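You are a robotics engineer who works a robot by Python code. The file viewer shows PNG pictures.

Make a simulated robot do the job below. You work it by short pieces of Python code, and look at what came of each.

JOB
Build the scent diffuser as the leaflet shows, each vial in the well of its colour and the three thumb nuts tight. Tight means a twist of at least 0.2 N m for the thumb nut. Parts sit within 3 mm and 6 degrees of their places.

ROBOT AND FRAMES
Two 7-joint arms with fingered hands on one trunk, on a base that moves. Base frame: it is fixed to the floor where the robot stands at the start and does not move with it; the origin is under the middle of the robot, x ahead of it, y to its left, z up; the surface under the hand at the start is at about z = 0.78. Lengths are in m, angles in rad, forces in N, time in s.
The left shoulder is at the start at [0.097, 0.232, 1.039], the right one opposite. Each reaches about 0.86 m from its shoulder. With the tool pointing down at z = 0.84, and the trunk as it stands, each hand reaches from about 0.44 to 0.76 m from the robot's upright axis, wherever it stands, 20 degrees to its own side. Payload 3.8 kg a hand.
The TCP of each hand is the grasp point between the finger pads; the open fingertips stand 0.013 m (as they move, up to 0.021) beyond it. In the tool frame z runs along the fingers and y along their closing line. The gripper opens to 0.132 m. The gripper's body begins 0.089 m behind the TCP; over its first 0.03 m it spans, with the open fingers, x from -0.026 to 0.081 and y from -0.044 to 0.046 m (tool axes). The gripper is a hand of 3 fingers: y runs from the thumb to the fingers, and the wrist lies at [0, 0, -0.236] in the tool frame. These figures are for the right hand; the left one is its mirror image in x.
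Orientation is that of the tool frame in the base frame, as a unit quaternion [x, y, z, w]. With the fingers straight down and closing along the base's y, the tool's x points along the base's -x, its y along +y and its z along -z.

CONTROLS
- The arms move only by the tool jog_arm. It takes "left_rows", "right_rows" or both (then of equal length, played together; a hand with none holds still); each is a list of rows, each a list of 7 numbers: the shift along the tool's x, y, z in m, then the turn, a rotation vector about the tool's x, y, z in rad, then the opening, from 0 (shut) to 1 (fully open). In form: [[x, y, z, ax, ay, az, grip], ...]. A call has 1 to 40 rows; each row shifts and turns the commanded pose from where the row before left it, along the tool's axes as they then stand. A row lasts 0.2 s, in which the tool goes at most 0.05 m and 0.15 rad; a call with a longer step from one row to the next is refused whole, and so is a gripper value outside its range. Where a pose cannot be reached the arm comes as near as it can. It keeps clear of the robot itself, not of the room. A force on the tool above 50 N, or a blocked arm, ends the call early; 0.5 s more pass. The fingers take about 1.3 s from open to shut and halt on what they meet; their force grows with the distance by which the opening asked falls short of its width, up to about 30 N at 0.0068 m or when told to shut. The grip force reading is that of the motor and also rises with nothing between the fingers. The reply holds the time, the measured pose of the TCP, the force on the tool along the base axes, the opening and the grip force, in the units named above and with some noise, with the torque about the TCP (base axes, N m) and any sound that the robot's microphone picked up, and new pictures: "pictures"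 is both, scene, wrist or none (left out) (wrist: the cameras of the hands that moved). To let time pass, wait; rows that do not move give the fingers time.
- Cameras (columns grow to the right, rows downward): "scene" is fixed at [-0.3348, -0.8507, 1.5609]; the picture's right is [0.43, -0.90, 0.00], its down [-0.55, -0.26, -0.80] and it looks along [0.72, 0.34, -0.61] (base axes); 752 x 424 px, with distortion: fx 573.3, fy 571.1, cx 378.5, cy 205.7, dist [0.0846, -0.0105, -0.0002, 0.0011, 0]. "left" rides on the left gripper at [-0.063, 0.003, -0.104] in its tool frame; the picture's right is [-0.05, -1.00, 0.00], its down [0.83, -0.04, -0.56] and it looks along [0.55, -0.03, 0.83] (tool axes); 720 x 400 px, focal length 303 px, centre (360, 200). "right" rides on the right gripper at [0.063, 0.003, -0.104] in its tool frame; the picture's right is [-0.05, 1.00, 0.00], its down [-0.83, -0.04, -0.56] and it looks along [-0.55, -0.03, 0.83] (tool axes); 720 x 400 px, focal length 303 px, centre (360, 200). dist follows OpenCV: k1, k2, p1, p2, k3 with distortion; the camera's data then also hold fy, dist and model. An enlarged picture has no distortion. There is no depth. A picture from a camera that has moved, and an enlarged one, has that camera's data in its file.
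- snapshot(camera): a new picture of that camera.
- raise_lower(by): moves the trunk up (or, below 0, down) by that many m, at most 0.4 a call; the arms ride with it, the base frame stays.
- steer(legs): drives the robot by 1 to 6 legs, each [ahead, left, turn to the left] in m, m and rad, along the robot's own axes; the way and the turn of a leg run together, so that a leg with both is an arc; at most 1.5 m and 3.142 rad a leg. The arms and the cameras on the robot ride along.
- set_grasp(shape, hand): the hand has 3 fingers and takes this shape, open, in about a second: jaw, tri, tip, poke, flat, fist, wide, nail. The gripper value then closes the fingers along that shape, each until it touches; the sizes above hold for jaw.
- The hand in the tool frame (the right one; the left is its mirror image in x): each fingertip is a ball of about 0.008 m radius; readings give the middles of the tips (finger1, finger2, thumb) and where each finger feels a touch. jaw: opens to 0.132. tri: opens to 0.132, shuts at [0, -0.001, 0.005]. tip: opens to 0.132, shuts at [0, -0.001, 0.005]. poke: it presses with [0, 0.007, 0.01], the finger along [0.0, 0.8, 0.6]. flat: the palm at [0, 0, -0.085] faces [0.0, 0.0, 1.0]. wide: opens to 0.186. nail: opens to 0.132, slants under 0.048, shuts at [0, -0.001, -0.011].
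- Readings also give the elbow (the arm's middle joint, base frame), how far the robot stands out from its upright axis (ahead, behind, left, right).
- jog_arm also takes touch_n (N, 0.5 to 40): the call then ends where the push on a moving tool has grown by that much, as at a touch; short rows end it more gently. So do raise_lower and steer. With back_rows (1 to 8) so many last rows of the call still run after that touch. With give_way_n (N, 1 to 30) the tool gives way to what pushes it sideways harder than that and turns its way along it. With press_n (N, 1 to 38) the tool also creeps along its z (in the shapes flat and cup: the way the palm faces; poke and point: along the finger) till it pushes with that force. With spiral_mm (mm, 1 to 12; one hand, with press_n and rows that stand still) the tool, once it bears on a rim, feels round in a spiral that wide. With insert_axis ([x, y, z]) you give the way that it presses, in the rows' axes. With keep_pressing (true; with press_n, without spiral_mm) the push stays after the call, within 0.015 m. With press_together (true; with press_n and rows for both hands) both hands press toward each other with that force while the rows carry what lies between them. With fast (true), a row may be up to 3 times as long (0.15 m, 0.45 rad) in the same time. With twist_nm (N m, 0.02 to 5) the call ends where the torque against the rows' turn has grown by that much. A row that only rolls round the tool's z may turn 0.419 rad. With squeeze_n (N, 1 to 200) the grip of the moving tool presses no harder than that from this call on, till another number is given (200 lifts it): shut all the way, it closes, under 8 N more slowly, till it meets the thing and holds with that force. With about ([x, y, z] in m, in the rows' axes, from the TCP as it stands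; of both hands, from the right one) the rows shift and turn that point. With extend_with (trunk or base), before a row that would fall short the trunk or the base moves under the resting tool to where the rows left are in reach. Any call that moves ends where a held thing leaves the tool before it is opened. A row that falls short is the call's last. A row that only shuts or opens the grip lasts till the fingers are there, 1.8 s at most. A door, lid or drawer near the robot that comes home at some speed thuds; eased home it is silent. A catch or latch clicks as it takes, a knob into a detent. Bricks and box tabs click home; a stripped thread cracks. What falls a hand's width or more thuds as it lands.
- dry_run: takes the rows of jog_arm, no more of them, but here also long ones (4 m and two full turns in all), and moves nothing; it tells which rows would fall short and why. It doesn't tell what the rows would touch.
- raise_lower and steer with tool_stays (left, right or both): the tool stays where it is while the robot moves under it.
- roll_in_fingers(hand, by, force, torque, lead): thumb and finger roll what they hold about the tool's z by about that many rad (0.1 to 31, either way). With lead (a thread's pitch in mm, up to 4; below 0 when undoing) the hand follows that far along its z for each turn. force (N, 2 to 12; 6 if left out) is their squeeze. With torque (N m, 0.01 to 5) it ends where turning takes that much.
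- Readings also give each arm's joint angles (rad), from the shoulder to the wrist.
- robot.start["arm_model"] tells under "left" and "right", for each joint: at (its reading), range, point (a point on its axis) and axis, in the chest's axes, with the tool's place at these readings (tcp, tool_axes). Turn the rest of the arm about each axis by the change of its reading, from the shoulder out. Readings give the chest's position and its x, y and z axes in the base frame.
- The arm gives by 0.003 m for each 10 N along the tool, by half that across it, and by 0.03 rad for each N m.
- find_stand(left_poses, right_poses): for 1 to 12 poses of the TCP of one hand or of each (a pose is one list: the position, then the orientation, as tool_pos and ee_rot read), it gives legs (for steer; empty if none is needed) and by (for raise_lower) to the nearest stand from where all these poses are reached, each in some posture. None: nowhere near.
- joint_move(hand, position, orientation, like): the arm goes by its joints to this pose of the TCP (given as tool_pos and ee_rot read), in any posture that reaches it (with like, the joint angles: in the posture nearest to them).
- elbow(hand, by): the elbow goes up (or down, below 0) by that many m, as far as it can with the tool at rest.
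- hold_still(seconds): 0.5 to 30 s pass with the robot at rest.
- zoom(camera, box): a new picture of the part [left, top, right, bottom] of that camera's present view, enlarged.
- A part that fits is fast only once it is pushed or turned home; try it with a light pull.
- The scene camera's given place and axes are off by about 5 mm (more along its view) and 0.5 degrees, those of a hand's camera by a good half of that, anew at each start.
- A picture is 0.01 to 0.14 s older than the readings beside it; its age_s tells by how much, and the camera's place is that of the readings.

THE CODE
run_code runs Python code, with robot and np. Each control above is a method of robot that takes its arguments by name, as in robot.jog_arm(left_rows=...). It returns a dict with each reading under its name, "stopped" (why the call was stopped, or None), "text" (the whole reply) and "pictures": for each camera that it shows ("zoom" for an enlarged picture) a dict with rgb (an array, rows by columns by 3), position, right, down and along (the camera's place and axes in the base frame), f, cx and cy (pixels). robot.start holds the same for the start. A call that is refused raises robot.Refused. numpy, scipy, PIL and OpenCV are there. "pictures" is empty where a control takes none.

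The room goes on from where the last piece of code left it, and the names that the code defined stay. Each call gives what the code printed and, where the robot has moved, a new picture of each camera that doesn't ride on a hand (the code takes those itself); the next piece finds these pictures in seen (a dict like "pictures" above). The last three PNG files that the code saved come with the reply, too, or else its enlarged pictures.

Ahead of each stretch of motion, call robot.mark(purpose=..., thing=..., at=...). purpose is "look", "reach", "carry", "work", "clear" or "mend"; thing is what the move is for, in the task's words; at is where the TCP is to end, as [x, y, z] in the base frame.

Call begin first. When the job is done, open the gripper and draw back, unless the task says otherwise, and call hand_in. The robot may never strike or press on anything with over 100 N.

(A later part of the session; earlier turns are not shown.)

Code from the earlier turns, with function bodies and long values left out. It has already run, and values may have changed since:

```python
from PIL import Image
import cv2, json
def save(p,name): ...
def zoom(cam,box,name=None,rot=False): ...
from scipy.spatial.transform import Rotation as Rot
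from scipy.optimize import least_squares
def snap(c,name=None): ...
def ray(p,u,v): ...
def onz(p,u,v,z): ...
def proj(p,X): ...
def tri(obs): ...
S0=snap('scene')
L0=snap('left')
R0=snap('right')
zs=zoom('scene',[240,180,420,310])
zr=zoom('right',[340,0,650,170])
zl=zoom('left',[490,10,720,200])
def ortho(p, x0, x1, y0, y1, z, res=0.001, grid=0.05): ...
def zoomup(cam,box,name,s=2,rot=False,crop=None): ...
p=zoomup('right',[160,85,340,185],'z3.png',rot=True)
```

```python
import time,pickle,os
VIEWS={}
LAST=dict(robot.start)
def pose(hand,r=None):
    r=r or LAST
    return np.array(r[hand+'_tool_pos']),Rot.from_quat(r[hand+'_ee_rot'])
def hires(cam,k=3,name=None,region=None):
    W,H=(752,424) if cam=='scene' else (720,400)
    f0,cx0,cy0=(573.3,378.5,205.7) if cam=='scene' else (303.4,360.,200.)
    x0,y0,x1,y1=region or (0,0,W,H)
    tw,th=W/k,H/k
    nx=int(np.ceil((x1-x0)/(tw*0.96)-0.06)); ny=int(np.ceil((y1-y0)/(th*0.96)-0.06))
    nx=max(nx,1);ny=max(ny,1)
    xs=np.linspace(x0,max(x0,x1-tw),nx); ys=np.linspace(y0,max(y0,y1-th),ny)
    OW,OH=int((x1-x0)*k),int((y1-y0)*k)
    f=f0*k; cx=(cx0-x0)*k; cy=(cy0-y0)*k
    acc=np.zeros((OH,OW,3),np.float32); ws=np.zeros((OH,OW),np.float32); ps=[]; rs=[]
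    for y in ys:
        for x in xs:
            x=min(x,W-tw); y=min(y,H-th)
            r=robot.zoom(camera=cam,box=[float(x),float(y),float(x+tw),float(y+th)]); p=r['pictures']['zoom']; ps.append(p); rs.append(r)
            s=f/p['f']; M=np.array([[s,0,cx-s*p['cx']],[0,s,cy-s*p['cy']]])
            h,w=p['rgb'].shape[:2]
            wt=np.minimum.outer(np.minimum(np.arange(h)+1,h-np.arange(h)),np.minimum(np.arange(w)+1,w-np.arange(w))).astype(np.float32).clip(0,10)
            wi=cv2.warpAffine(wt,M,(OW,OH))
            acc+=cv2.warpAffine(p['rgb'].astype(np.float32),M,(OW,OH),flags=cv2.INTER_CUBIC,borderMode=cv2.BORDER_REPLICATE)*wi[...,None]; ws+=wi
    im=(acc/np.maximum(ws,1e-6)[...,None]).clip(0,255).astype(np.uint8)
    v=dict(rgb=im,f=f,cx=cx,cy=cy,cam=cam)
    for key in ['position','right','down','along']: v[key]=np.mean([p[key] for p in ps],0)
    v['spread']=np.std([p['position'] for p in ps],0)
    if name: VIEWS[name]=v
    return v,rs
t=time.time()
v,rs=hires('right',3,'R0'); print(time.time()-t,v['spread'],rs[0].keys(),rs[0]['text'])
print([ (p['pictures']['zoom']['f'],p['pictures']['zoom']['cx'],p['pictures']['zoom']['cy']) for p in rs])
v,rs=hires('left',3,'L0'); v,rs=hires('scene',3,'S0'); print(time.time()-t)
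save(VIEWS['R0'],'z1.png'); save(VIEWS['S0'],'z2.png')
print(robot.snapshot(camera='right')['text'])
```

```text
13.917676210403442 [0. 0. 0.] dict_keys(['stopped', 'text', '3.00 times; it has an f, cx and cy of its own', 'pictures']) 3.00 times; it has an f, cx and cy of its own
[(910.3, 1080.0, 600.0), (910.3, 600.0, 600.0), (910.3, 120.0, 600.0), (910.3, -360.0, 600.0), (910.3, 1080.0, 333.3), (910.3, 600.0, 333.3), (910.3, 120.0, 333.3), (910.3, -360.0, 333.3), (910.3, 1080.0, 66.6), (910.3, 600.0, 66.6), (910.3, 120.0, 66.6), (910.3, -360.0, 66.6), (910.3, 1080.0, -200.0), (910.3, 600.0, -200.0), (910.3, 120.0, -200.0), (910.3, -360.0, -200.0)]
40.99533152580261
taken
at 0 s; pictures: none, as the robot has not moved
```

View /workdir/runs/start0/z1.png

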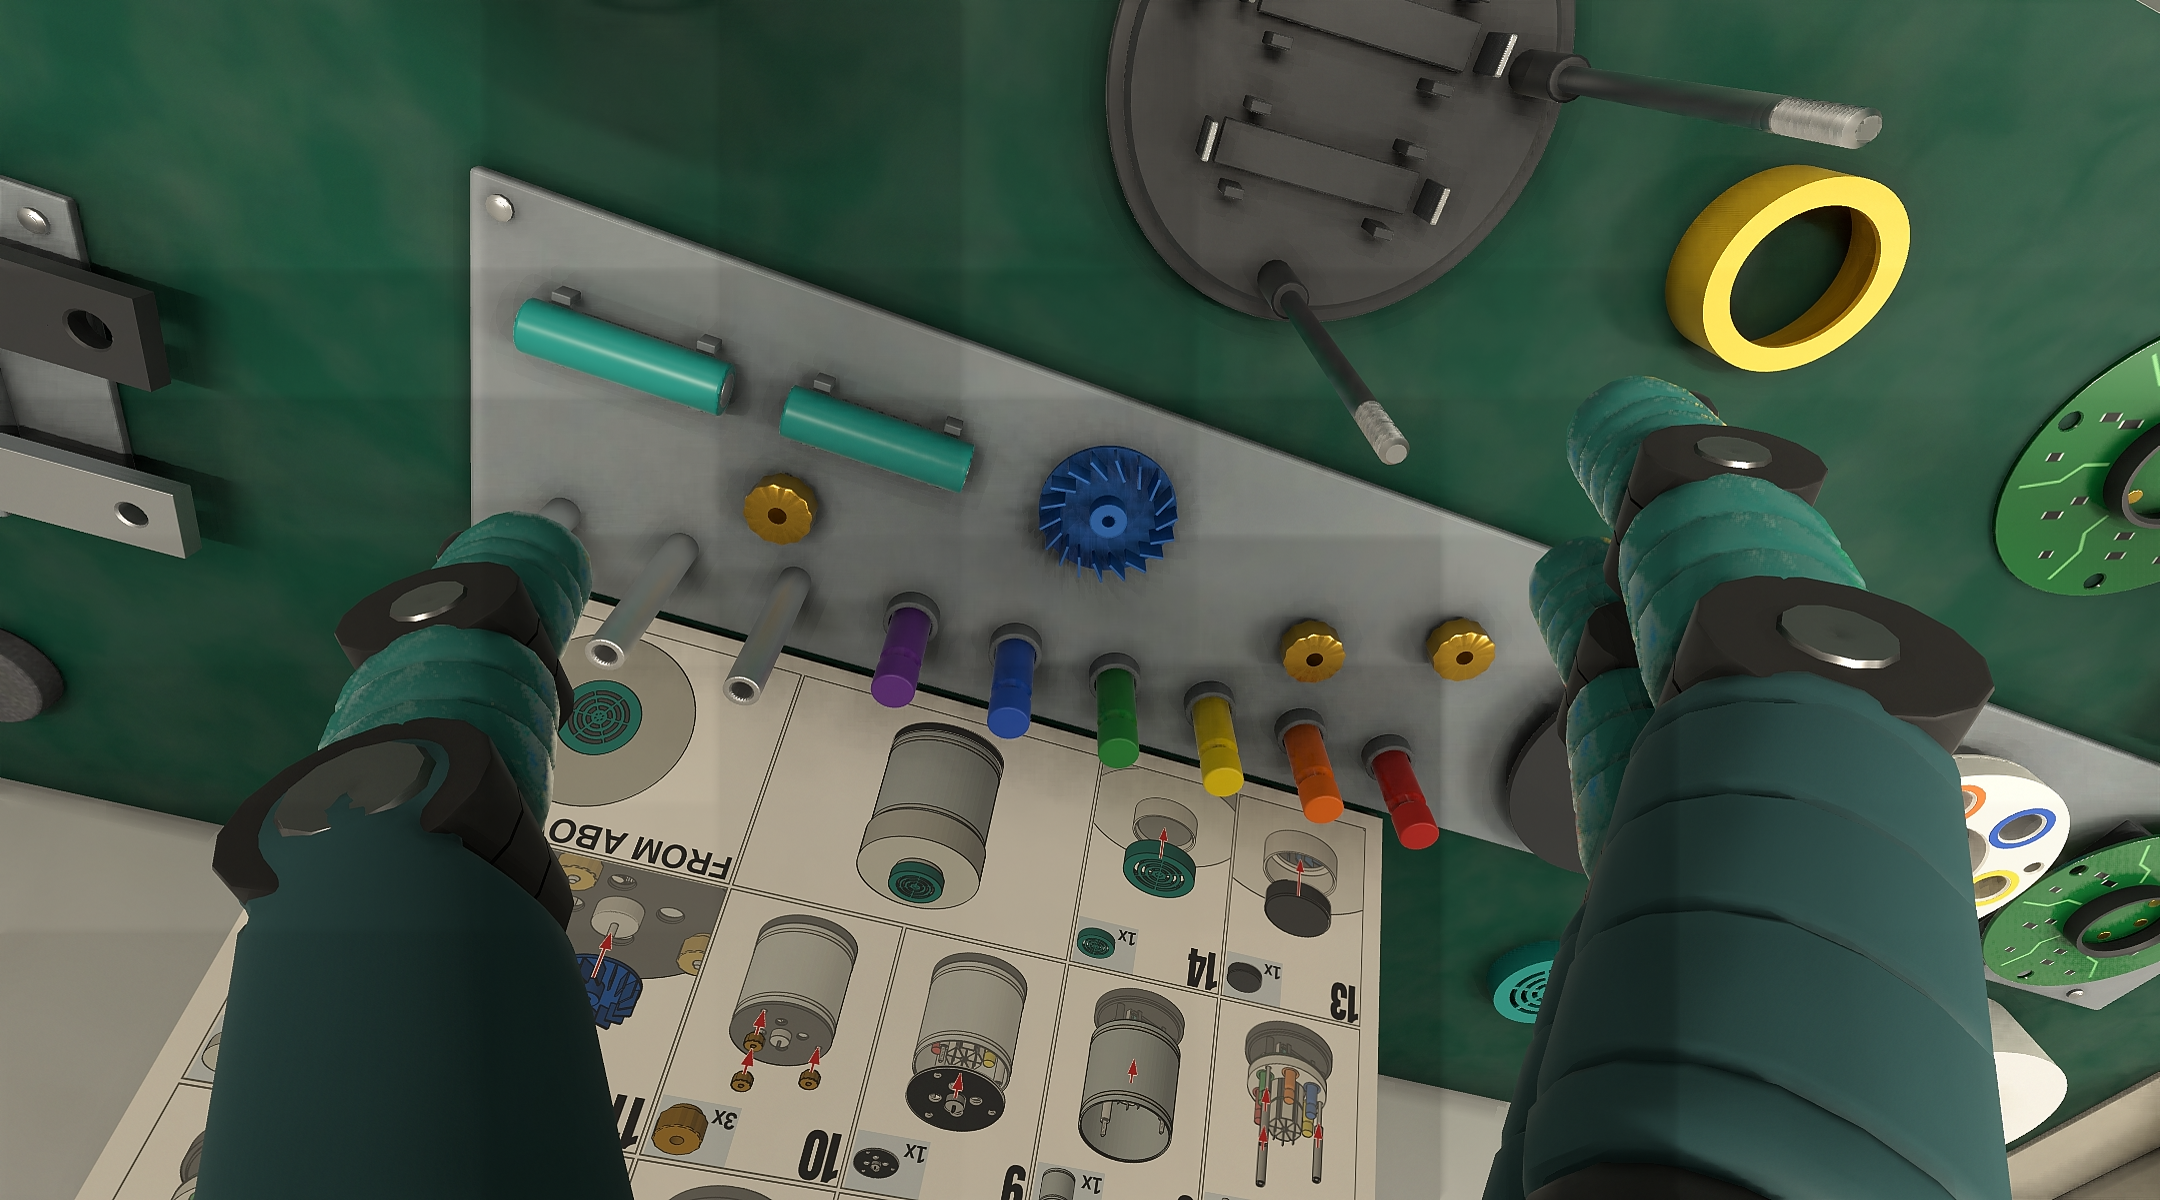

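View /workdir/runs/start0/z2.png

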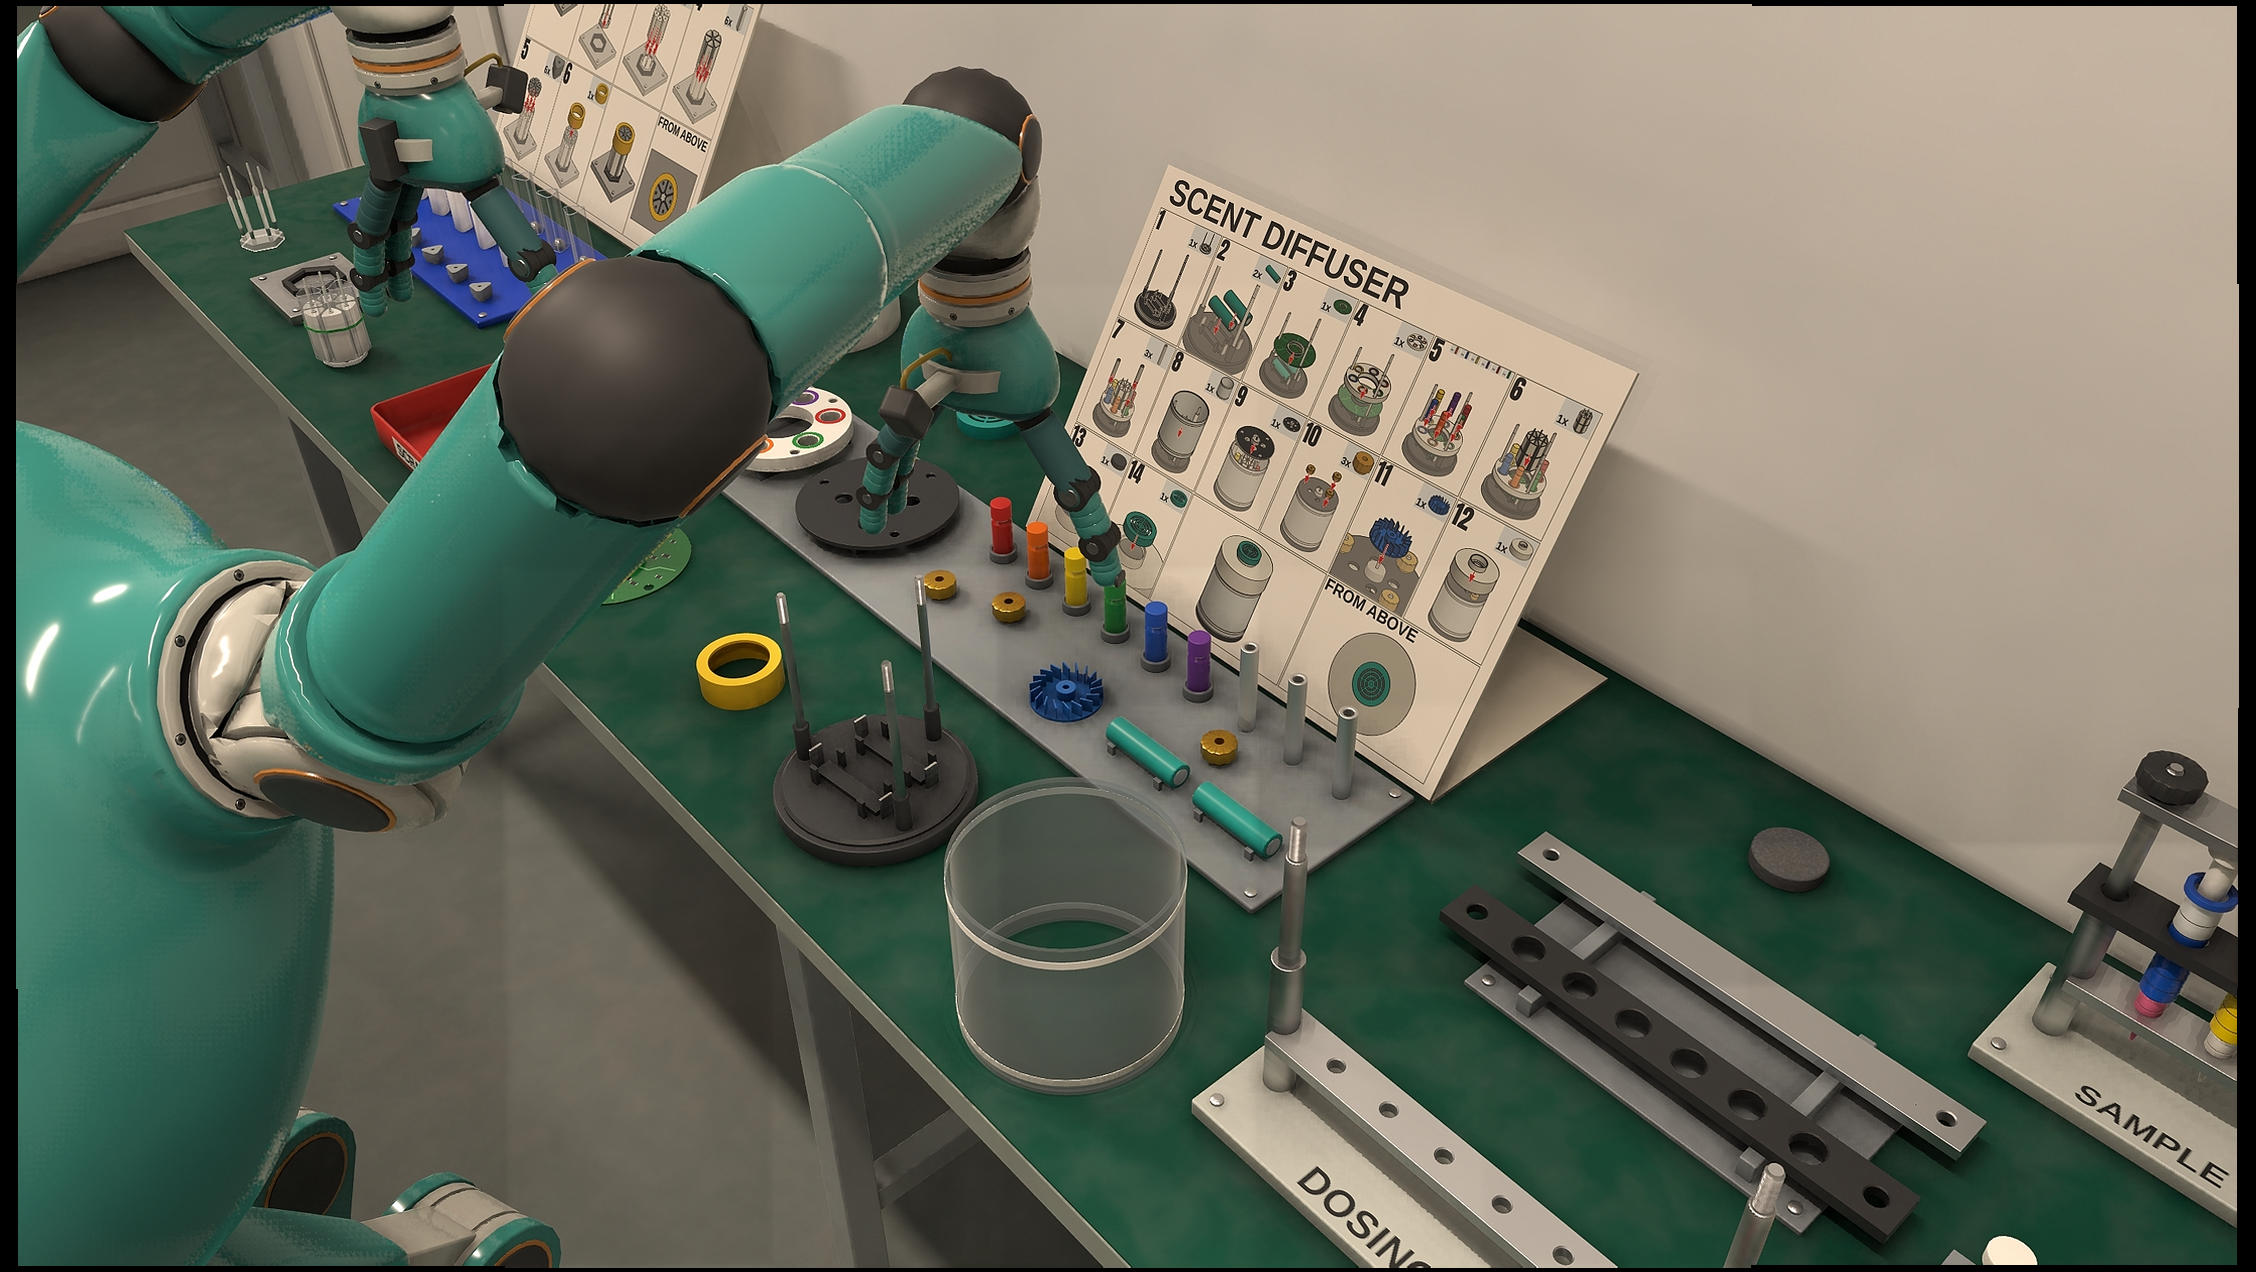

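```python
print(robot.start['right_ee_rot'],robot.start['right_tool_pos'])
OBS=[]  # (view, point, u, v, sigma px)
SAMEZ=[]; VERT=[]; FIXZ={}
CAL={'scene':np.zeros(6),'right':np.zeros(6),'left':np.zeros(6)}
VCOR={}; PTS={}
def Rof(v): 
    M=np.stack([v['right'],v['down'],v['along']],1); U,_,Vt=np.linalg.svd(M); return U@Vt
def corr(v,cam=None,name=None,cal=None,vc=None):
    if isinstance(v,str): name=v; v=VIEWS[v]
    cam=cam or v['cam']; c=CAL[cam] if cal is None else cal
    R=Rof(v); t=np.array(v['position'])+R@c[:3]; R=R@Rot.from_rotvec(c[3:]).as_matrix()
    e=VCOR.get(name) if vc is None else vc
    if e is not None:
        t=t+e[:3]; R=Rot.from_rotvec(e[3:]).as_matrix()@R
    o=dict(v); o.update(position=t,right=R[:,0],down=R[:,1],along=R[:,2]); return o
def add(view,d,s=1.5):
    global OBS
    OBS=[o for o in OBS if not(o[0]==view and o[1] in d)]
    for k,(u,v) in d.items(): OBS.append((view,k,u,v,s))
from scipy.sparse import lil_matrix
def BA(show=True,vs=(0.0004,0.001),thr=3):
    names=sorted({o[1] for o in OBS}); cnt={n:sum(o[1]==n for o in OBS) for n in names}
    zg={n for g in SAMEZ for n in g}|{n for g in VERT for n in g}|set(FIXZ)
    names=[n for n in names if cnt[n]>=2 or n in zg]
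    obs=[o for o in OBS if o[1] in names]
    views=sorted({o[0] for o in obs}); hv=[v for v in views if VIEWS[v]['cam']!='scene']
    cams=['scene','right','left']
    P0=[]
    for n in names:
        oo=[(corr(o[0]),o[2],o[3]) for o in obs if o[1]==n]
        P0.append(PTS[n] if n in PTS else (tri(oo)[0] if len(oo)>1 else onz(*oo[0],0.8)))
    ni={n:i for i,n in enumerate(names)}
    x0=np.concatenate([CAL[c] for c in cams]+[VCOR.get(v,np.zeros(6)) for v in hv]+P0)
    byv={v:[o for o in obs if o[0]==v] for v in views}
    idx={v:np.array([ni[o[1]] for o in byv[v]]) for v in views}; uv={v:np.array([o[2:4] for o in byv[v]],float) for v in views}; sg={v:np.array([o[4] for o in byv[v]])[:,None] for v in views}
    off=18+6*len(hv)
    def res(x,det=False):
        P=x[off:].reshape(-1,3); r=[];D={}
        for v in views:
            c=cams.index(VIEWS[v]['cam']); vc=x[18+6*hv.index(v):24+6*hv.index(v)] if v in hv else np.zeros(6)
            e=proj(corr(VIEWS[v],cal=x[6*c:6*c+6],vc=vc),P[idx[v]])-uv[v]; D[v]=e; r.append((e/sg[v]).ravel())
        if det: return D
        r.append(x[:6]/[.005,.005,.01,.009,.009,.009]); r.append(x[6:18]/([.003]*3+[.005]*3+[.003]*3+[.005]*3))
        r.append(x[18:off]/(([vs[0]]*3+[vs[1]]*3)*len(hv)))
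        for g in SAMEZ:
            z=np.array([P[ni[n],2] for n in g if n in ni]); 
            if len(z)>1: r.append((z-z.mean())/0.0002)
        for a,b in VERT:
            if a in ni and b in ni: r.append((P[ni[a],:2]-P[ni[b],:2])/0.0002)
        for n,(z,s) in FIXZ.items():
            if n in ni: r.append([(P[ni[n],2]-z)/s])
        return np.concatenate(r)
    s=least_squares(res,x0,loss='soft_l1',f_scale=2.0,x_scale=0.001,max_nfev=40)
    x=s.x
    for i,c in enumerate(cams): CAL[c]=x[6*i:6*i+6]
    for i,v in enumerate(hv): VCOR[v]=x[18+6*i:24+6*i]
    for n in names: PTS[n]=x[off+3*ni[n]:off+3*ni[n]+3]
    try: sd=np.sqrt(np.diag(np.linalg.inv(s.jac.T@s.jac)))
    except Exception: sd=np.zeros(len(x))
    D=res(x,True)
    if show:
        for i,c in enumerate(cams): print(c,(CAL[c]*1000).round(1),'sd',(sd[6*i:6*i+6]*1000).round(1))
        for v in views:
            bad=[(o[1],e.round(1).tolist()) for o,e in zip(byv[v],D[v]) if np.linalg.norm(e)>thr*o[4]/1.5]
            print(v,len(byv[v]),'rms %.2f'%np.sqrt((D[v]**2).mean()),(VCOR.get(v,np.zeros(6))*1000).round(1),bad[:8])
add('R0',dict(scrFR=(499,208),nut3=(777,516),nut2=(1314,659),nut1=(1464,658),fan=(1108,521),sp1=(742,690),sp2=(605,654),purple=(892,690),blue=(1008,722),green=(1119,753),yellow=(1223,781),orange=(1324,808),red=(1417,835),rodA=(1868,125),rodB=(1392,452),gbar=(131,514),bbar=(88,329),scrG=(33,219)))
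add('S0',dict(scrFR=(1250,894),nut3=(1219,740),nut2=(1009,600),nut1=(939,579),fan=(1065,687),sp1=(1250,648),sp2=(1297,679),sp3=(1347,713),purple=(1199,637),blue=(1156,608),yellow=(1075,553),orange=(1037,528),red=(1000,504),rodA=(781,595),rodB=(919,578),rodC=(886,663),gbar=(1551,854),bbar=(1476,911),scrG=(1489,980)))
SAMEZ+=[['nut1','nut2','nut3'],['sp1','sp2','sp3'],['purple','blue','green','yellow','orange','red'],['rodA','rodB','rodC'],['scrFR','scrG']]
BA()
for k,v in PTS.items(): print(k,v)
def crop(view,box,name,s=1,rot=False):
    v=VIEWS[view] if isinstance(view,str) else view
    im=Image.fromarray(v['rgb'][box[1]:box[3],box[0]:box[2]]); im=im.resize((int(im.width*s),int(im.height*s)),Image.LANCZOS)
    if rot: im=im.rotate(180)
    im.save(name)
crop('L0',[1300,0,2160,700],'z1.png',1)
```

```text
[0.0, 1.0, 0.0, 0.0] [0.3758, -0.4278, 0.9906]
scene [ 3.4 -0.7  1.3 -2.1  7.6  1.7] sd [4.3 4.  9.8 4.  4.1 4.8]
right [ 0.9 -0.7 -0.3 -1.9 -2.1 -0.8] sd [2.9 2.9 2.9 4.6 4.3 4.1]
left [0. 0. 0. 0. 0. 0.] sd [3. 3. 3. 5. 5. 5.]
R0 18 rms 0.27 [-0.   0.  -0.  -0.1 -0.1 -0. ] []
S0 19 rms 0.53 [0. 0. 0. 0. 0. 0.] []
bbar [ 0.383  -0.739   0.8123]
blue [ 0.5336 -0.4626  0.8416]
fan [ 0.4728 -0.4226  0.8022]
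gbar [ 0.4471 -0.7668  0.8125]
green [ 0.551  -0.4221  0.8416]
nut1 [ 0.5393 -0.2835  0.8068]
nut2 [ 0.5372 -0.343   0.8068]
nut3 [ 0.4624 -0.5415  0.8068]
orange [ 0.5846 -0.3422  0.8416]
purple [ 0.5164 -0.5027  0.8416]
red [ 0.6017 -0.3029  0.8416]
rodA [ 0.3353 -0.3015  0.9346]
rodB [ 0.3876 -0.3683  0.9345]
rodC [ 0.3068 -0.3943  0.9345]
scrFR [ 0.358  -0.6085  0.7912]
scrG [ 0.3539 -0.7573  0.7911]
sp1 [ 0.498  -0.5464  0.8612]
sp2 [ 0.4809 -0.5866  0.8612]
sp3 [ 0.463  -0.6263  0.8612]
yellow [ 0.5678 -0.3824  0.8416]
at 0 s; pictures: z1.png
```

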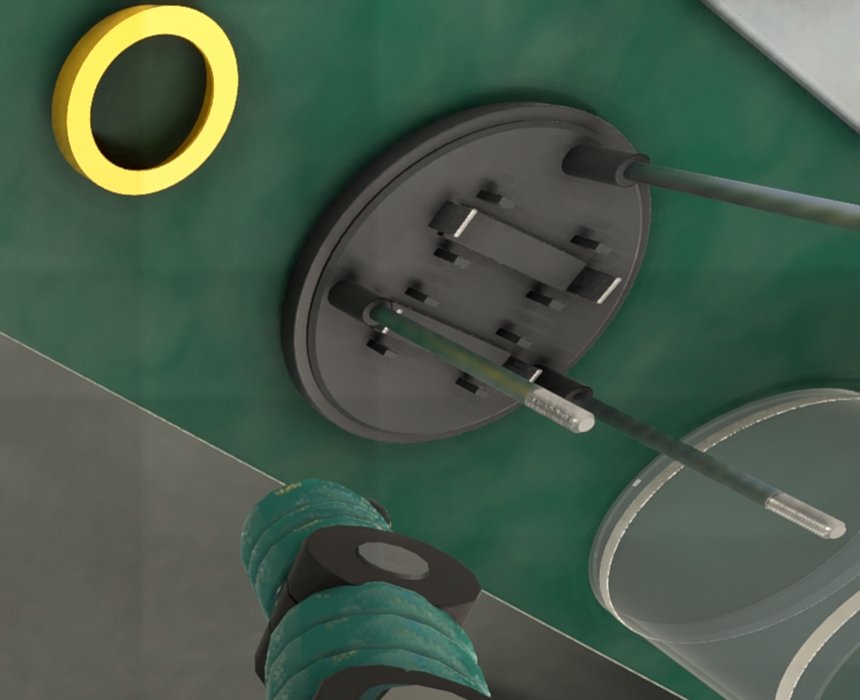

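```python
v,_=hires('scene',6,'S0b',region=(250,185,370,295)); save(v,'z1.png'); print(v['rgb'].shape)
v,_=hires('right',6,'R0b',region=(365,0,545,125)); save(v,'z2.png'); print(v['rgb'].shape)
```

```text
(660, 720, 3)
(750, 1080, 3)
at 0 s; pictures: z1.png, z2.png
```

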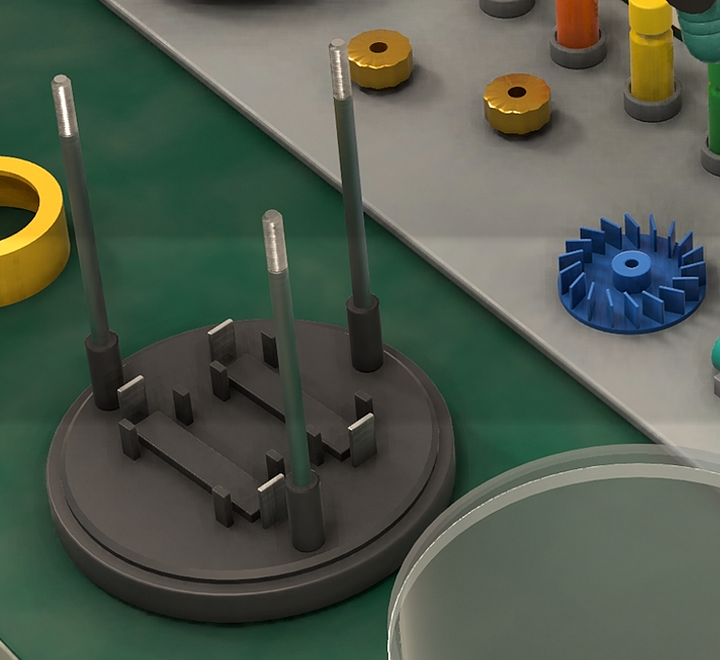

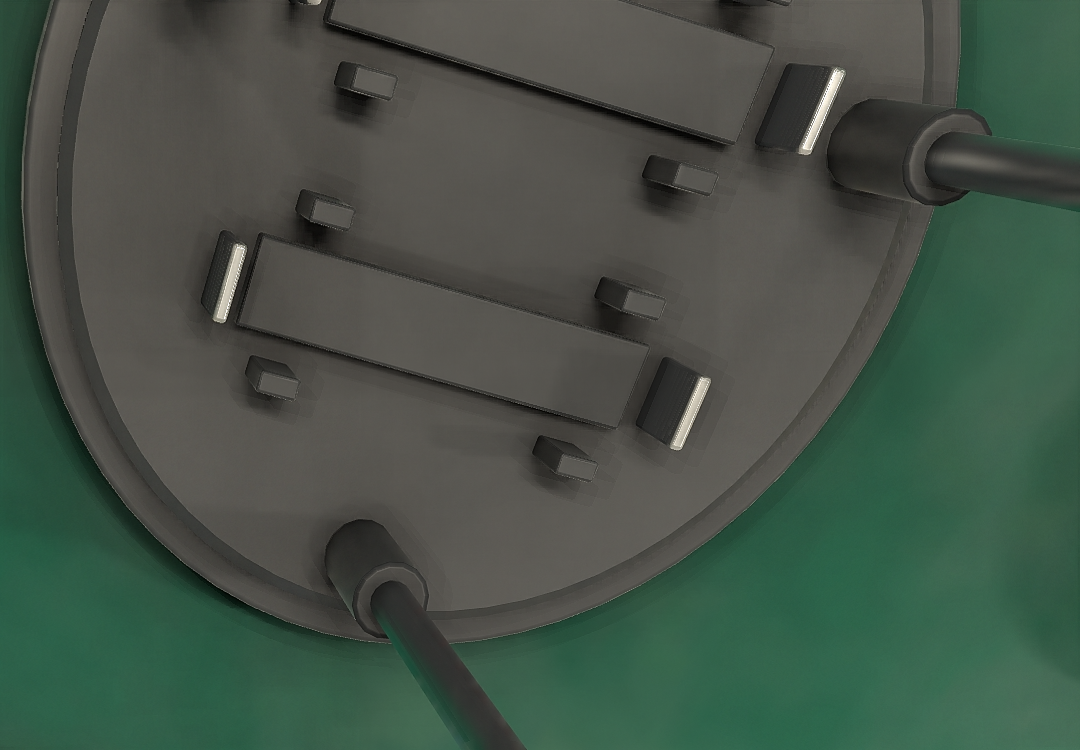

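```python
def addsub(parent,sub,d,s=1.0):
    a=VIEWS[parent]; b=VIEWS[sub] if isinstance(sub,str) else sub
    add(parent,{k:((u-b['cx'])/b['f']*a['f']+a['cx'],(v-b['cy'])/b['f']*a['f']+a['cy']) for k,(u,v) in d.items()},s)
addsub('S0','S0b',dict(rodA=(61,78),rodB=(337,42),rodC=(272,214),cFL=(221,326),cFR=(361,421),cNL=(131,383),cNR=(272,483),pF1=(268,335),pF2=(363,398),pF3=(219,366),pN1=(181,391),pN2=(275,455),pN3=(128,425),pN4=(222,490),bosA=(102,342),bosB=(362,303),bosC=(303,480),nut1=(378,47),nut2=(517,92),fan=(631,263)))
addsub('R0','R0b',dict(cFL=(691,413),cFR=(230,283),cNL=(823,110),pF1=(577,468),pF2=(278,386),pF3=(645,305),pF4=(332,215),pN1=(695,181),pN2=(374,84),bosA=(947,157),bosB=(391,600)))
add('L0',{k:(u+1300,v) for k,(u,v) in dict(rodA=(587,422),rodC=(839,530),cFL=(464,223),cFR=(609,290),pF1=(508,202),pF2=(604,248),pF3=(461,261),pF4=(558,303),pN1=(431,300),pN2=(524,341),pN3=(389,352),pN4=(481,391),bosB=(632,171),bosA=(382,315)).items()})
SAMEZ+=[['cFL','cFR','cNL','cNR'],['pF1','pF2','pF3','pF4','pN1','pN2','pN3','pN4'],['bosA','bosB','bosC']]
VERT+=[('rodA','bosA'),('rodB','bosB'),('rodC','bosC')]
BA()
for k,v in PTS.items(): print(k,v)
```

```text
scene [ 4.  -0.  -0.3 -5.1  7.8  5.1] sd [3.9 3.5 7.7 3.1 3.3 3. ]
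right [ 2.  -0.8  4.6  4.  -4.2  1.1] sd [2.4 2.2 3.  2.5 3.4 3.2]
left [ 0.5  4.5 -1.8  0.7 -0.1 -1.3] sd [2.6 3.1 2.4 3.2 3.5 3.7]
L0 14 rms 0.94 [-0.  -0.   0.1  0.  -0.   0. ] [('bosA', [-2.2, -2.2])]
R0 29 rms 0.37 [ 0.   0.  -0.1 -0.1  0.2 -0.1] []
S0 33 rms 0.48 [0. 0. 0. 0. 0. 0.] []
bbar [ 0.3835 -0.7404  0.8059]
blue [ 0.5358 -0.4626  0.8347]
fan [ 0.4746 -0.4223  0.7956]
gbar [ 0.448  -0.7686  0.8058]
green [ 0.5533 -0.4219  0.8347]
nut1 [ 0.5417 -0.2825  0.7999]
nut2 [ 0.5392 -0.3424  0.7999]
nut3 [ 0.464  -0.5418  0.7999]
orange [ 0.5871 -0.3417  0.8347]
purple [ 0.5185 -0.5029  0.8347]
red [ 0.6042 -0.3024  0.8347]
rodA [ 0.3376 -0.2998  0.9291]
rodB [ 0.39  -0.367  0.929]
rodC [ 0.309  -0.3931  0.9291]
scrFR [ 0.3587 -0.609   0.7847]
scrG [ 0.3541 -0.7588  0.7847]
sp1 [ 0.5001 -0.5469  0.8544]
sp2 [ 0.4828 -0.5872  0.8544]
sp3 [ 0.4647 -0.6272  0.8544]
yellow [ 0.5702 -0.3821  0.8347]
bosA [ 0.3377 -0.3     0.8231]
bosB [ 0.39   -0.3669  0.823 ]
bosC [ 0.309  -0.3931  0.823 ]
cFL [ 0.3688 -0.3241  0.8132]
cFR [ 0.3486 -0.3899  0.8133]
cNL [ 0.3324 -0.313   0.8133]
cNR [ 0.3122 -0.3791  0.8133]
pF1 [ 0.3762 -0.3383  0.8096]
pF2 [ 0.3627 -0.3824  0.8095]
pF3 [ 0.355  -0.3315  0.8095]
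pF4 [ 0.3415 -0.3759  0.8096]
pN1 [ 0.3401 -0.327   0.8095]
pN2 [ 0.3265 -0.371   0.8095]
pN3 [ 0.3191 -0.3198  0.8094]
pN4 [ 0.3056 -0.3639  0.8095]
at 0 s; pictures: none, as the robot has not moved
```

```python
AM=robot.start['arm_model']
def fk(hand,q,full=False):
    m=AM[hand]; R=np.eye(3); t=np.zeros(3); pts=[]
    for i in range(7):
        p=np.array(m['point'][i]); ax=np.array(m['axis'][i]); ax=ax/np.linalg.norm(ax)
        pts.append(R@p+t)
        Ri=Rot.from_rotvec(ax*(q[i]-m['at'][i])).as_matrix()
        t=t+R@(p-Ri@p); R=R@Ri
    T=R@np.array(m['tcp'])+t; A=R@np.array(m['tool_axes']).T
    return (T,A,pts) if full else (T,A)
def chest(r=None):
    r=r or LAST; return np.array(r['chest position']),np.array(r['chest axes']).T
c,C=chest(); T,A=fk('right',LAST['right_joint angles']); print(c+C@T,C@A)
T,A,pts=fk('right',LAST['right_joint angles'],True); print([ (c+C@p).round(3) for p in pts])
def Rdown(yaw,lean=0,leandir=0):
    # yaw: heading (deg) of tool y in the base frame; lean: wrist leans by this many deg toward heading leandir
    y=np.array([np.cos(np.radians(yaw)),np.sin(np.radians(yaw)),0]); z=np.array([0,0,-1.]); x=np.cross(y,z)
    R=Rot.from_matrix(np.stack([x,y,z],1))
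    d=np.array([np.cos(np.radians(leandir)),np.sin(np.radians(leandir)),0])
    return Rot.from_rotvec(np.cross([0,0,1.],d)*np.radians(lean))*R
def ik(hand,P,R,ch,q0=None,n=12,seed=0):
    c,C=ch; Pt=C.T@(np.array(P)-c); Rt=C.T@R.as_matrix(); rg=np.array(AM[hand]['range']); out=[]
    rng=np.random.default_rng(seed); mid=rg.mean(1); hw=(rg[:,1]-rg[:,0])/2
    for k in range(n):
        q=np.array(q0 if q0 is not None else AM[hand]['at']) if k==0 else mid+hw*rng.uniform(-.8,.8,7)
        def res(q):
            T,A=fk(hand,q); return np.concatenate([(T-Pt)*100,Rot.from_matrix(Rt.T@A).as_rotvec()*20,0.1*((q-mid)/hw)**3])
        s=least_squares(res,np.clip(q,rg[:,0]+1e-3,rg[:,1]-1e-3),bounds=(rg[:,0],rg[:,1]),max_nfev=60)
        e=np.linalg.norm(s.fun[:6]); out.append((e>0.05,-np.min(np.minimum(s.x-rg[:,0],rg[:,1]-s.x)),e,s.x))
    return out
HB=np.radians(-23.5); EA=np.array([np.cos(HB),np.sin(HB),0]); EB=np.array([-np.sin(HB),np.cos(HB),0])
def stance(a,b,h=-23.5,dz=0):
    Rz=Rot.from_euler('z',h,degrees=True).as_matrix(); c0=np.array(robot.start['chest position']); C0=np.array(robot.start['chest axes']).T
    return a*EA+b*EB+Rz@c0+[0,0,dz],Rz@C0
tests=[('right',[.36,-.357,.812],Rdown(-17.4,15,162.6)),('right',[.322,-.346,.812],Rdown(-17.4,12,162.6)),('right',[.36,-.357,.97],Rdown(-17.4,15,162.6)),('right',[.405,-.587,.80],Rdown(-23.5)),('right',[.604,-.302,.83],Rdown(66.5)),('right',[.465,-.627,.85],Rdown(66.5)),('right',[.34,-.35,1.08],Rdown(66.5)),('right',[.61,-.17,.81],Rdown(66.5)),('left',[.735,.1,.81],Rdown(-23.5)),('left',[.34,-.35,.83],Rdown(-23.5)),('left',[.34,-.35,1.0],Rdown(-23.5)),('left',[.62,.42,.85],Rdown(-23.5))]
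for st in [(0.03,0.0,-23.5),(0.04,0.04,-30)]:
    print(st)
    for h,P,R in tests:
        o=ik(h,P,R,stance(*st),n=1)[0]; print(h,P,'fail' if o[0] else 'ok','margin %.2f err %.2f'%(-o[1],o[2]),o[3].round(2))
```

```text
[ 0.3757 -0.4274  0.9894] [[-0.9999  0.0006  0.0016]
 [ 0.0005  1.      0.0002]
 [-0.0016  0.0002 -0.9999]]
[array([ 0.068, -0.173,  1.014]), array([ 0.087, -0.24 ,  1.012]), array([ 0.076, -0.306,  1.082]), array([ 0.079, -0.461,  1.248]), array([ 0.178, -0.464,  1.255]), array([ 0.375, -0.428,  1.226]), array([ 0.375, -0.428,  1.171])]
(0.03, 0.0, -23.5)
right [0.36, -0.357, 0.812] fail margin 0.00 err 8.42 [ 0.09  2.57  0.06  2.25 -0.34  0.24  3.  ]
right [0.322, -0.346, 0.812] fail margin 0.00 err 8.44 [ 0.19  2.57 -0.04  2.35 -0.34  0.26  3.  ]
right [0.36, -0.357, 0.97] fail margin 0.00 err 9.62 [ 0.56  2.57 -0.02  2.09 -0.29  0.77  3.  ]
right [0.405, -0.587, 0.8] fail margin 0.00 err 3.84 [-0.5   2.57  0.44  1.26 -0.51  1.02  3.  ]
right [0.604, -0.302, 0.83] fail margin 0.00 err 13.81 [-0.97  2.57  1.57  1.7  -1.42  0.93  2.56]
right [0.465, -0.627, 0.85] fail margin 0.00 err 1.93 [-1.02  2.57  1.57  0.92 -1.32  1.47  1.77]
right [0.34, -0.35, 1.08] ok margin 0.01 err 0.00 [ 0.01  2.55  1.09  1.63 -0.75  1.72  2.47]
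right [0.61, -0.17, 0.81] fail margin 0.00 err 19.63 [-1.    2.57  1.57  1.9  -1.51  0.74  2.79]
left [0.735, 0.1, 0.81] ok margin 0.25 err 0.00 [ 1.95  1.36 -1.42  1.31 -1.4   1.48 -2.76]
left [0.34, -0.35, 0.83] ok margin 0.56 err 0.00 [ 2.37  0.21 -1.48  1.3  -1.32  1.45 -1.58]
left [0.34, -0.35, 1.0] ok margin 0.30 err 0.00 [ 2.64  0.24 -1.36  1.06 -1.11  1.71 -1.71]
left [0.62, 0.42, 0.85] fail margin 0.00 err 4.28 [ 2.5   2.21 -1.98  1.72 -1.56  1.57 -3.  ]
(0.04, 0.04, -30)
right [0.36, -0.357, 0.812] fail margin 0.00 err 7.89 [ 0.01  2.57  0.17  2.17 -0.42  0.33  3.  ]
right [0.322, -0.346, 0.812] fail margin 0.00 err 7.80 [ 0.13  2.57  0.06  2.27 -0.41  0.34  3.  ]
right [0.36, -0.357, 0.97] fail margin 0.00 err 8.49 [ 0.47  2.57  0.1   2.04 -0.34  0.81  3.  ]
right [0.405, -0.587, 0.8] fail margin 0.00 err 4.11 [-0.71  2.57  0.8   1.13 -0.71  1.12  3.  ]
right [0.604, -0.302, 0.83] fail margin 0.00 err 15.37 [-0.97  2.57  1.57  1.74 -1.44  0.88  2.5 ]
right [0.465, -0.627, 0.85] fail margin 0.00 err 4.47 [-1.02  2.57  1.57  1.   -1.33  1.36  1.74]
right [0.34, -0.35, 1.08] ok margin 0.00 err 0.00 [-0.13  2.57  1.26  1.57 -0.82  1.77  2.39]
right [0.61, -0.17, 0.81] fail margin 0.00 err 20.75 [-0.99  2.57  1.57  1.95 -1.52  0.72  2.73]
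left [0.735, 0.1, 0.81] ok margin 0.40 err 0.00 [ 1.87  1.55 -1.36  1.54 -1.4   1.46 -2.6 ]
left [0.34, -0.35, 0.83] ok margin 0.56 err 0.00 [ 2.36  0.24 -1.48  1.29 -1.32  1.45 -1.5 ]
left [0.34, -0.35, 1.0] ok margin 0.30 err 0.00 [ 2.63  0.25 -1.38  1.05 -1.1   1.71 -1.63]
left [0.62, 0.42, 0.85] fail margin 0.00 err 3.18 [ 2.44  2.43 -1.87  1.86 -1.57  1.67 -3.  ]
at 0 s; pictures: none, as the robot has not moved
```

```python
tests=[('right',[.36,-.357,.812],Rdown(162.6,15,162.6)),('right',[.322,-.346,.812],Rdown(162.6,12,162.6)),('right',[.36,-.357,.97],Rdown(162.6,15,162.6)),('right',[.405,-.587,.80],Rdown(156.5)),('right',[.604,-.302,.83],Rdown(156.5)),('right',[.465,-.627,.85],Rdown(156.5)),('right',[.34,-.35,1.08],Rdown(156.5)),('right',[.34,-.35,.86],Rdown(156.5)),('right',[.61,-.17,.81],Rdown(156.5)),('right',[.67,-.03,.81],Rdown(156.5)),('right',[.235,-.54,.9],Rdown(156.5)),('left',[.735,.1,.81],Rdown(66.5)),('left',[.34,-.35,.83],Rdown(66.5)),('left',[.34,-.35,1.0],Rdown(66.5)),('left',[.62,.42,.85],Rdown(66.5)),('left',[.86,.03,.83],Rdown(66.5))]
for st in [(0.0,0.0,0),(0.03,0.0,-23.5),(0.06,0.04,-23.5)]:
    print(st)
    for h,P,R in tests:
        o=ik(h,P,R,stance(*st),n=1)[0]; print(h,P,'fail' if o[0] else 'ok','margin %.2f err %.2f'%(-o[1],o[2]),o[3].round(2))
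def pq(P,R): return [float(x) for x in P]+[float(x) for x in R.as_quat()]
r=robot.find_stand(right_poses=[pq(P,R) for h,P,R in tests[:9]],left_poses=[pq(P,R) for h,P,R in tests[11:15]]); print(r['text'])
```

```text
(0.0, 0.0, 0)
right [0.36, -0.357, 0.812] fail margin 0.00 err 0.30 [ 0.58  2.57 -0.43  2.51 -1.45  0.54  1.25]
right [0.322, -0.346, 0.812] fail margin 0.00 err 2.08 [ 0.63  2.57 -0.45  2.51 -1.22  0.61  1.04]
right [0.36, -0.357, 0.97] ok margin 0.15 err 0.00 [ 1.59  2.23 -0.6   2.36 -1.12  1.48  1.06]
right [0.405, -0.587, 0.8] ok margin 0.49 err 0.00 [ 1.08  2.08 -0.97  1.62 -1.12  1.18  0.32]
right [0.604, -0.302, 0.83] fail margin 0.00 err 0.71 [-1.02  2.57  1.57  1.23 -1.33  1.45  0.91]
right [0.465, -0.627, 0.85] ok margin 0.48 err 0.00 [ 1.49  1.85 -1.07  1.22 -1.29  1.52  0.21]
right [0.34, -0.35, 1.08] ok margin 0.17 err 0.00 [ 1.    2.29  0.1   1.9  -0.74  1.84  1.01]
right [0.34, -0.35, 0.86] ok margin 0.13 err 0.00 [ 1.21  2.17 -0.63  2.39 -1.16  1.28  1.14]
right [0.61, -0.17, 0.81] fail margin 0.00 err 5.79 [-1.01  2.57  1.57  1.55 -1.39  1.2   1.23]
right [0.67, -0.03, 0.81] fail margin 0.00 err 15.59 [-1.02  2.57  1.57  1.68 -1.46  0.86  1.38]
right [0.235, -0.54, 0.9] fail margin 0.00 err 1.11 [ 2.29  2.57 -1.57  2.1  -1.34  1.81  0.45]
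left [0.735, 0.1, 0.81] fail margin 0.16 err 1.81 [ 2.16  0.35 -1.48  0.19 -1.41  1.51 -1.68]
left [0.34, -0.35, 0.83] fail margin 0.00 err 1.08 [ 2.58 -0.4  -1.57  0.5  -1.07  1.45 -0.58]
left [0.34, -0.35, 1.0] fail margin 0.01 err 2.49 [ 2.9  -0.39 -1.56  0.19 -0.81  1.71 -0.74]
left [0.62, 0.42, 0.85] ok margin 0.47 err 0.00 [ 2.08  1.35 -1.53  1.12 -1.34  1.54 -1.75]
left [0.86, 0.03, 0.83] fail margin 0.16 err 10.89 [ 2.15  0.29 -1.28  0.19 -1.64  1.2  -1.61]
(0.03, 0.0, -23.5)
right [0.36, -0.357, 0.812] ok margin 0.14 err 0.00 [-0.55  2.43  1.1   2.23 -1.59  1.05  1.29]
right [0.322, -0.346, 0.812] ok margin 0.18 err 0.00 [-0.5   2.39  1.08  2.34 -1.55  1.07  1.33]
right [0.36, -0.357, 0.97] ok margin 0.19 err 0.00 [-0.18  2.38  1.18  2.07 -1.15  1.35  1.04]
right [0.405, -0.587, 0.8] ok margin 0.07 err 0.00 [-0.74  2.49  0.96  1.27 -1.03  1.21  0.3 ]
right [0.604, -0.302, 0.83] fail margin 0.00 err 13.82 [-0.97  2.57  1.57  1.7  -1.42  0.93  0.99]
right [0.465, -0.627, 0.85] fail margin 0.00 err 1.93 [-1.02  2.57  1.57  0.92 -1.32  1.47  0.2 ]
right [0.34, -0.35, 1.08] ok margin 0.03 err 0.00 [-0.05  2.54  1.18  1.63 -0.78  1.75  0.93]
right [0.34, -0.35, 0.86] ok margin 0.11 err 0.00 [-0.47  2.46  1.15  2.05 -1.15  1.26  1.12]
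right [0.61, -0.17, 0.81] fail margin 0.00 err 19.64 [-1.    2.57  1.57  1.9  -1.51  0.74  1.22]
right [0.67, -0.03, 0.81] fail margin 0.00 err 30.58 [-1.    2.57  1.57  2.   -1.59  0.55  1.36]
right [0.235, -0.54, 0.9] ok margin 0.45 err 0.00 [ 1.    2.11 -0.38  2.05 -1.1   1.44  0.51]
left [0.735, 0.1, 0.81] ok margin 0.55 err 0.00 [ 2.    1.37 -1.5   1.31 -1.37  1.46 -1.19]
left [0.34, -0.35, 0.83] ok margin 0.56 err 0.00 [ 2.37  0.21 -1.48  1.3  -1.32  1.45 -0.01]
left [0.34, -0.35, 1.0] ok margin 0.31 err 0.00 [ 2.64  0.24 -1.37  1.06 -1.1   1.7  -0.14]
left [0.62, 0.42, 0.85] ok margin 0.39 err 0.00 [ 1.35  2.17 -1.2   1.54 -1.08  1.3  -1.83]
left [0.86, 0.03, 0.83] fail margin 0.16 err 2.63 [ 2.08  0.76 -1.5   0.19 -1.39  1.51 -1.68]
(0.06, 0.04, -23.5)
right [0.36, -0.357, 0.812] ok margin 0.15 err 0.00 [-0.37  2.28  0.9   2.37 -1.6   1.02  1.25]
right [0.322, -0.346, 0.812] ok margin 0.05 err 0.00 [-0.31  2.23  0.86  2.47 -1.56  1.07  1.27]
right [0.36, -0.357, 0.97] ok margin 0.33 err 0.00 [ 0.02  2.23  1.01  2.19 -1.13  1.38  1.  ]
right [0.405, -0.587, 0.8] ok margin 0.19 err 0.00 [-0.63  2.38  0.82  1.38 -1.02  1.17  0.25]
right [0.604, -0.302, 0.83] fail margin 0.00 err 10.32 [-0.96  2.57  1.57  1.69 -1.4   1.05  0.97]
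right [0.465, -0.627, 0.85] ok margin 0.00 err 0.01 [-0.92  2.57  1.3   0.82 -1.13  1.48  0.06]
right [0.34, -0.35, 1.08] ok margin 0.15 err 0.00 [ 0.13  2.42  1.02  1.76 -0.75  1.76  0.89]
right [0.34, -0.35, 0.86] ok margin 0.24 err 0.00 [-0.26  2.33  0.93  2.19 -1.13  1.23  1.08]
right [0.61, -0.17, 0.81] fail margin 0.00 err 15.94 [-0.99  2.57  1.57  1.91 -1.49  0.84  1.21]
right [0.67, -0.03, 0.81] fail margin 0.00 err 26.61 [-0.99  2.57  1.57  2.02 -1.57  0.6   1.36]
right [0.235, -0.54, 0.9] ok margin 0.36 err 0.00 [ 1.44  2.21 -0.88  2.09 -1.12  1.43  0.38]
left [0.735, 0.1, 0.81] ok margin 0.54 err 0.00 [ 1.95  1.41 -1.4   1.53 -1.42  1.47 -1.01]
left [0.34, -0.35, 0.83] ok margin 0.49 err 0.00 [ 2.4   0.08 -1.46  1.2  -1.31  1.45  0.03]
left [0.34, -0.35, 1.0] ok margin 0.29 err 0.00 [ 2.68  0.11 -1.34  0.95 -1.1   1.71 -0.11]
left [0.62, 0.42, 0.85] ok margin 0.27 err 0.00 [ 1.48  2.29 -1.3   1.78 -1.12  1.26 -1.71]
left [0.86, 0.03, 0.83] fail margin 0.16 err 0.26 [ 2.1   0.71 -1.53  0.2  -1.36  1.6  -1.63]
legs: [[0.15, 0.0, 0.0], [0.0, 0.0, -0.524]]
by: 0.1
at 0 s; pictures: scene
```

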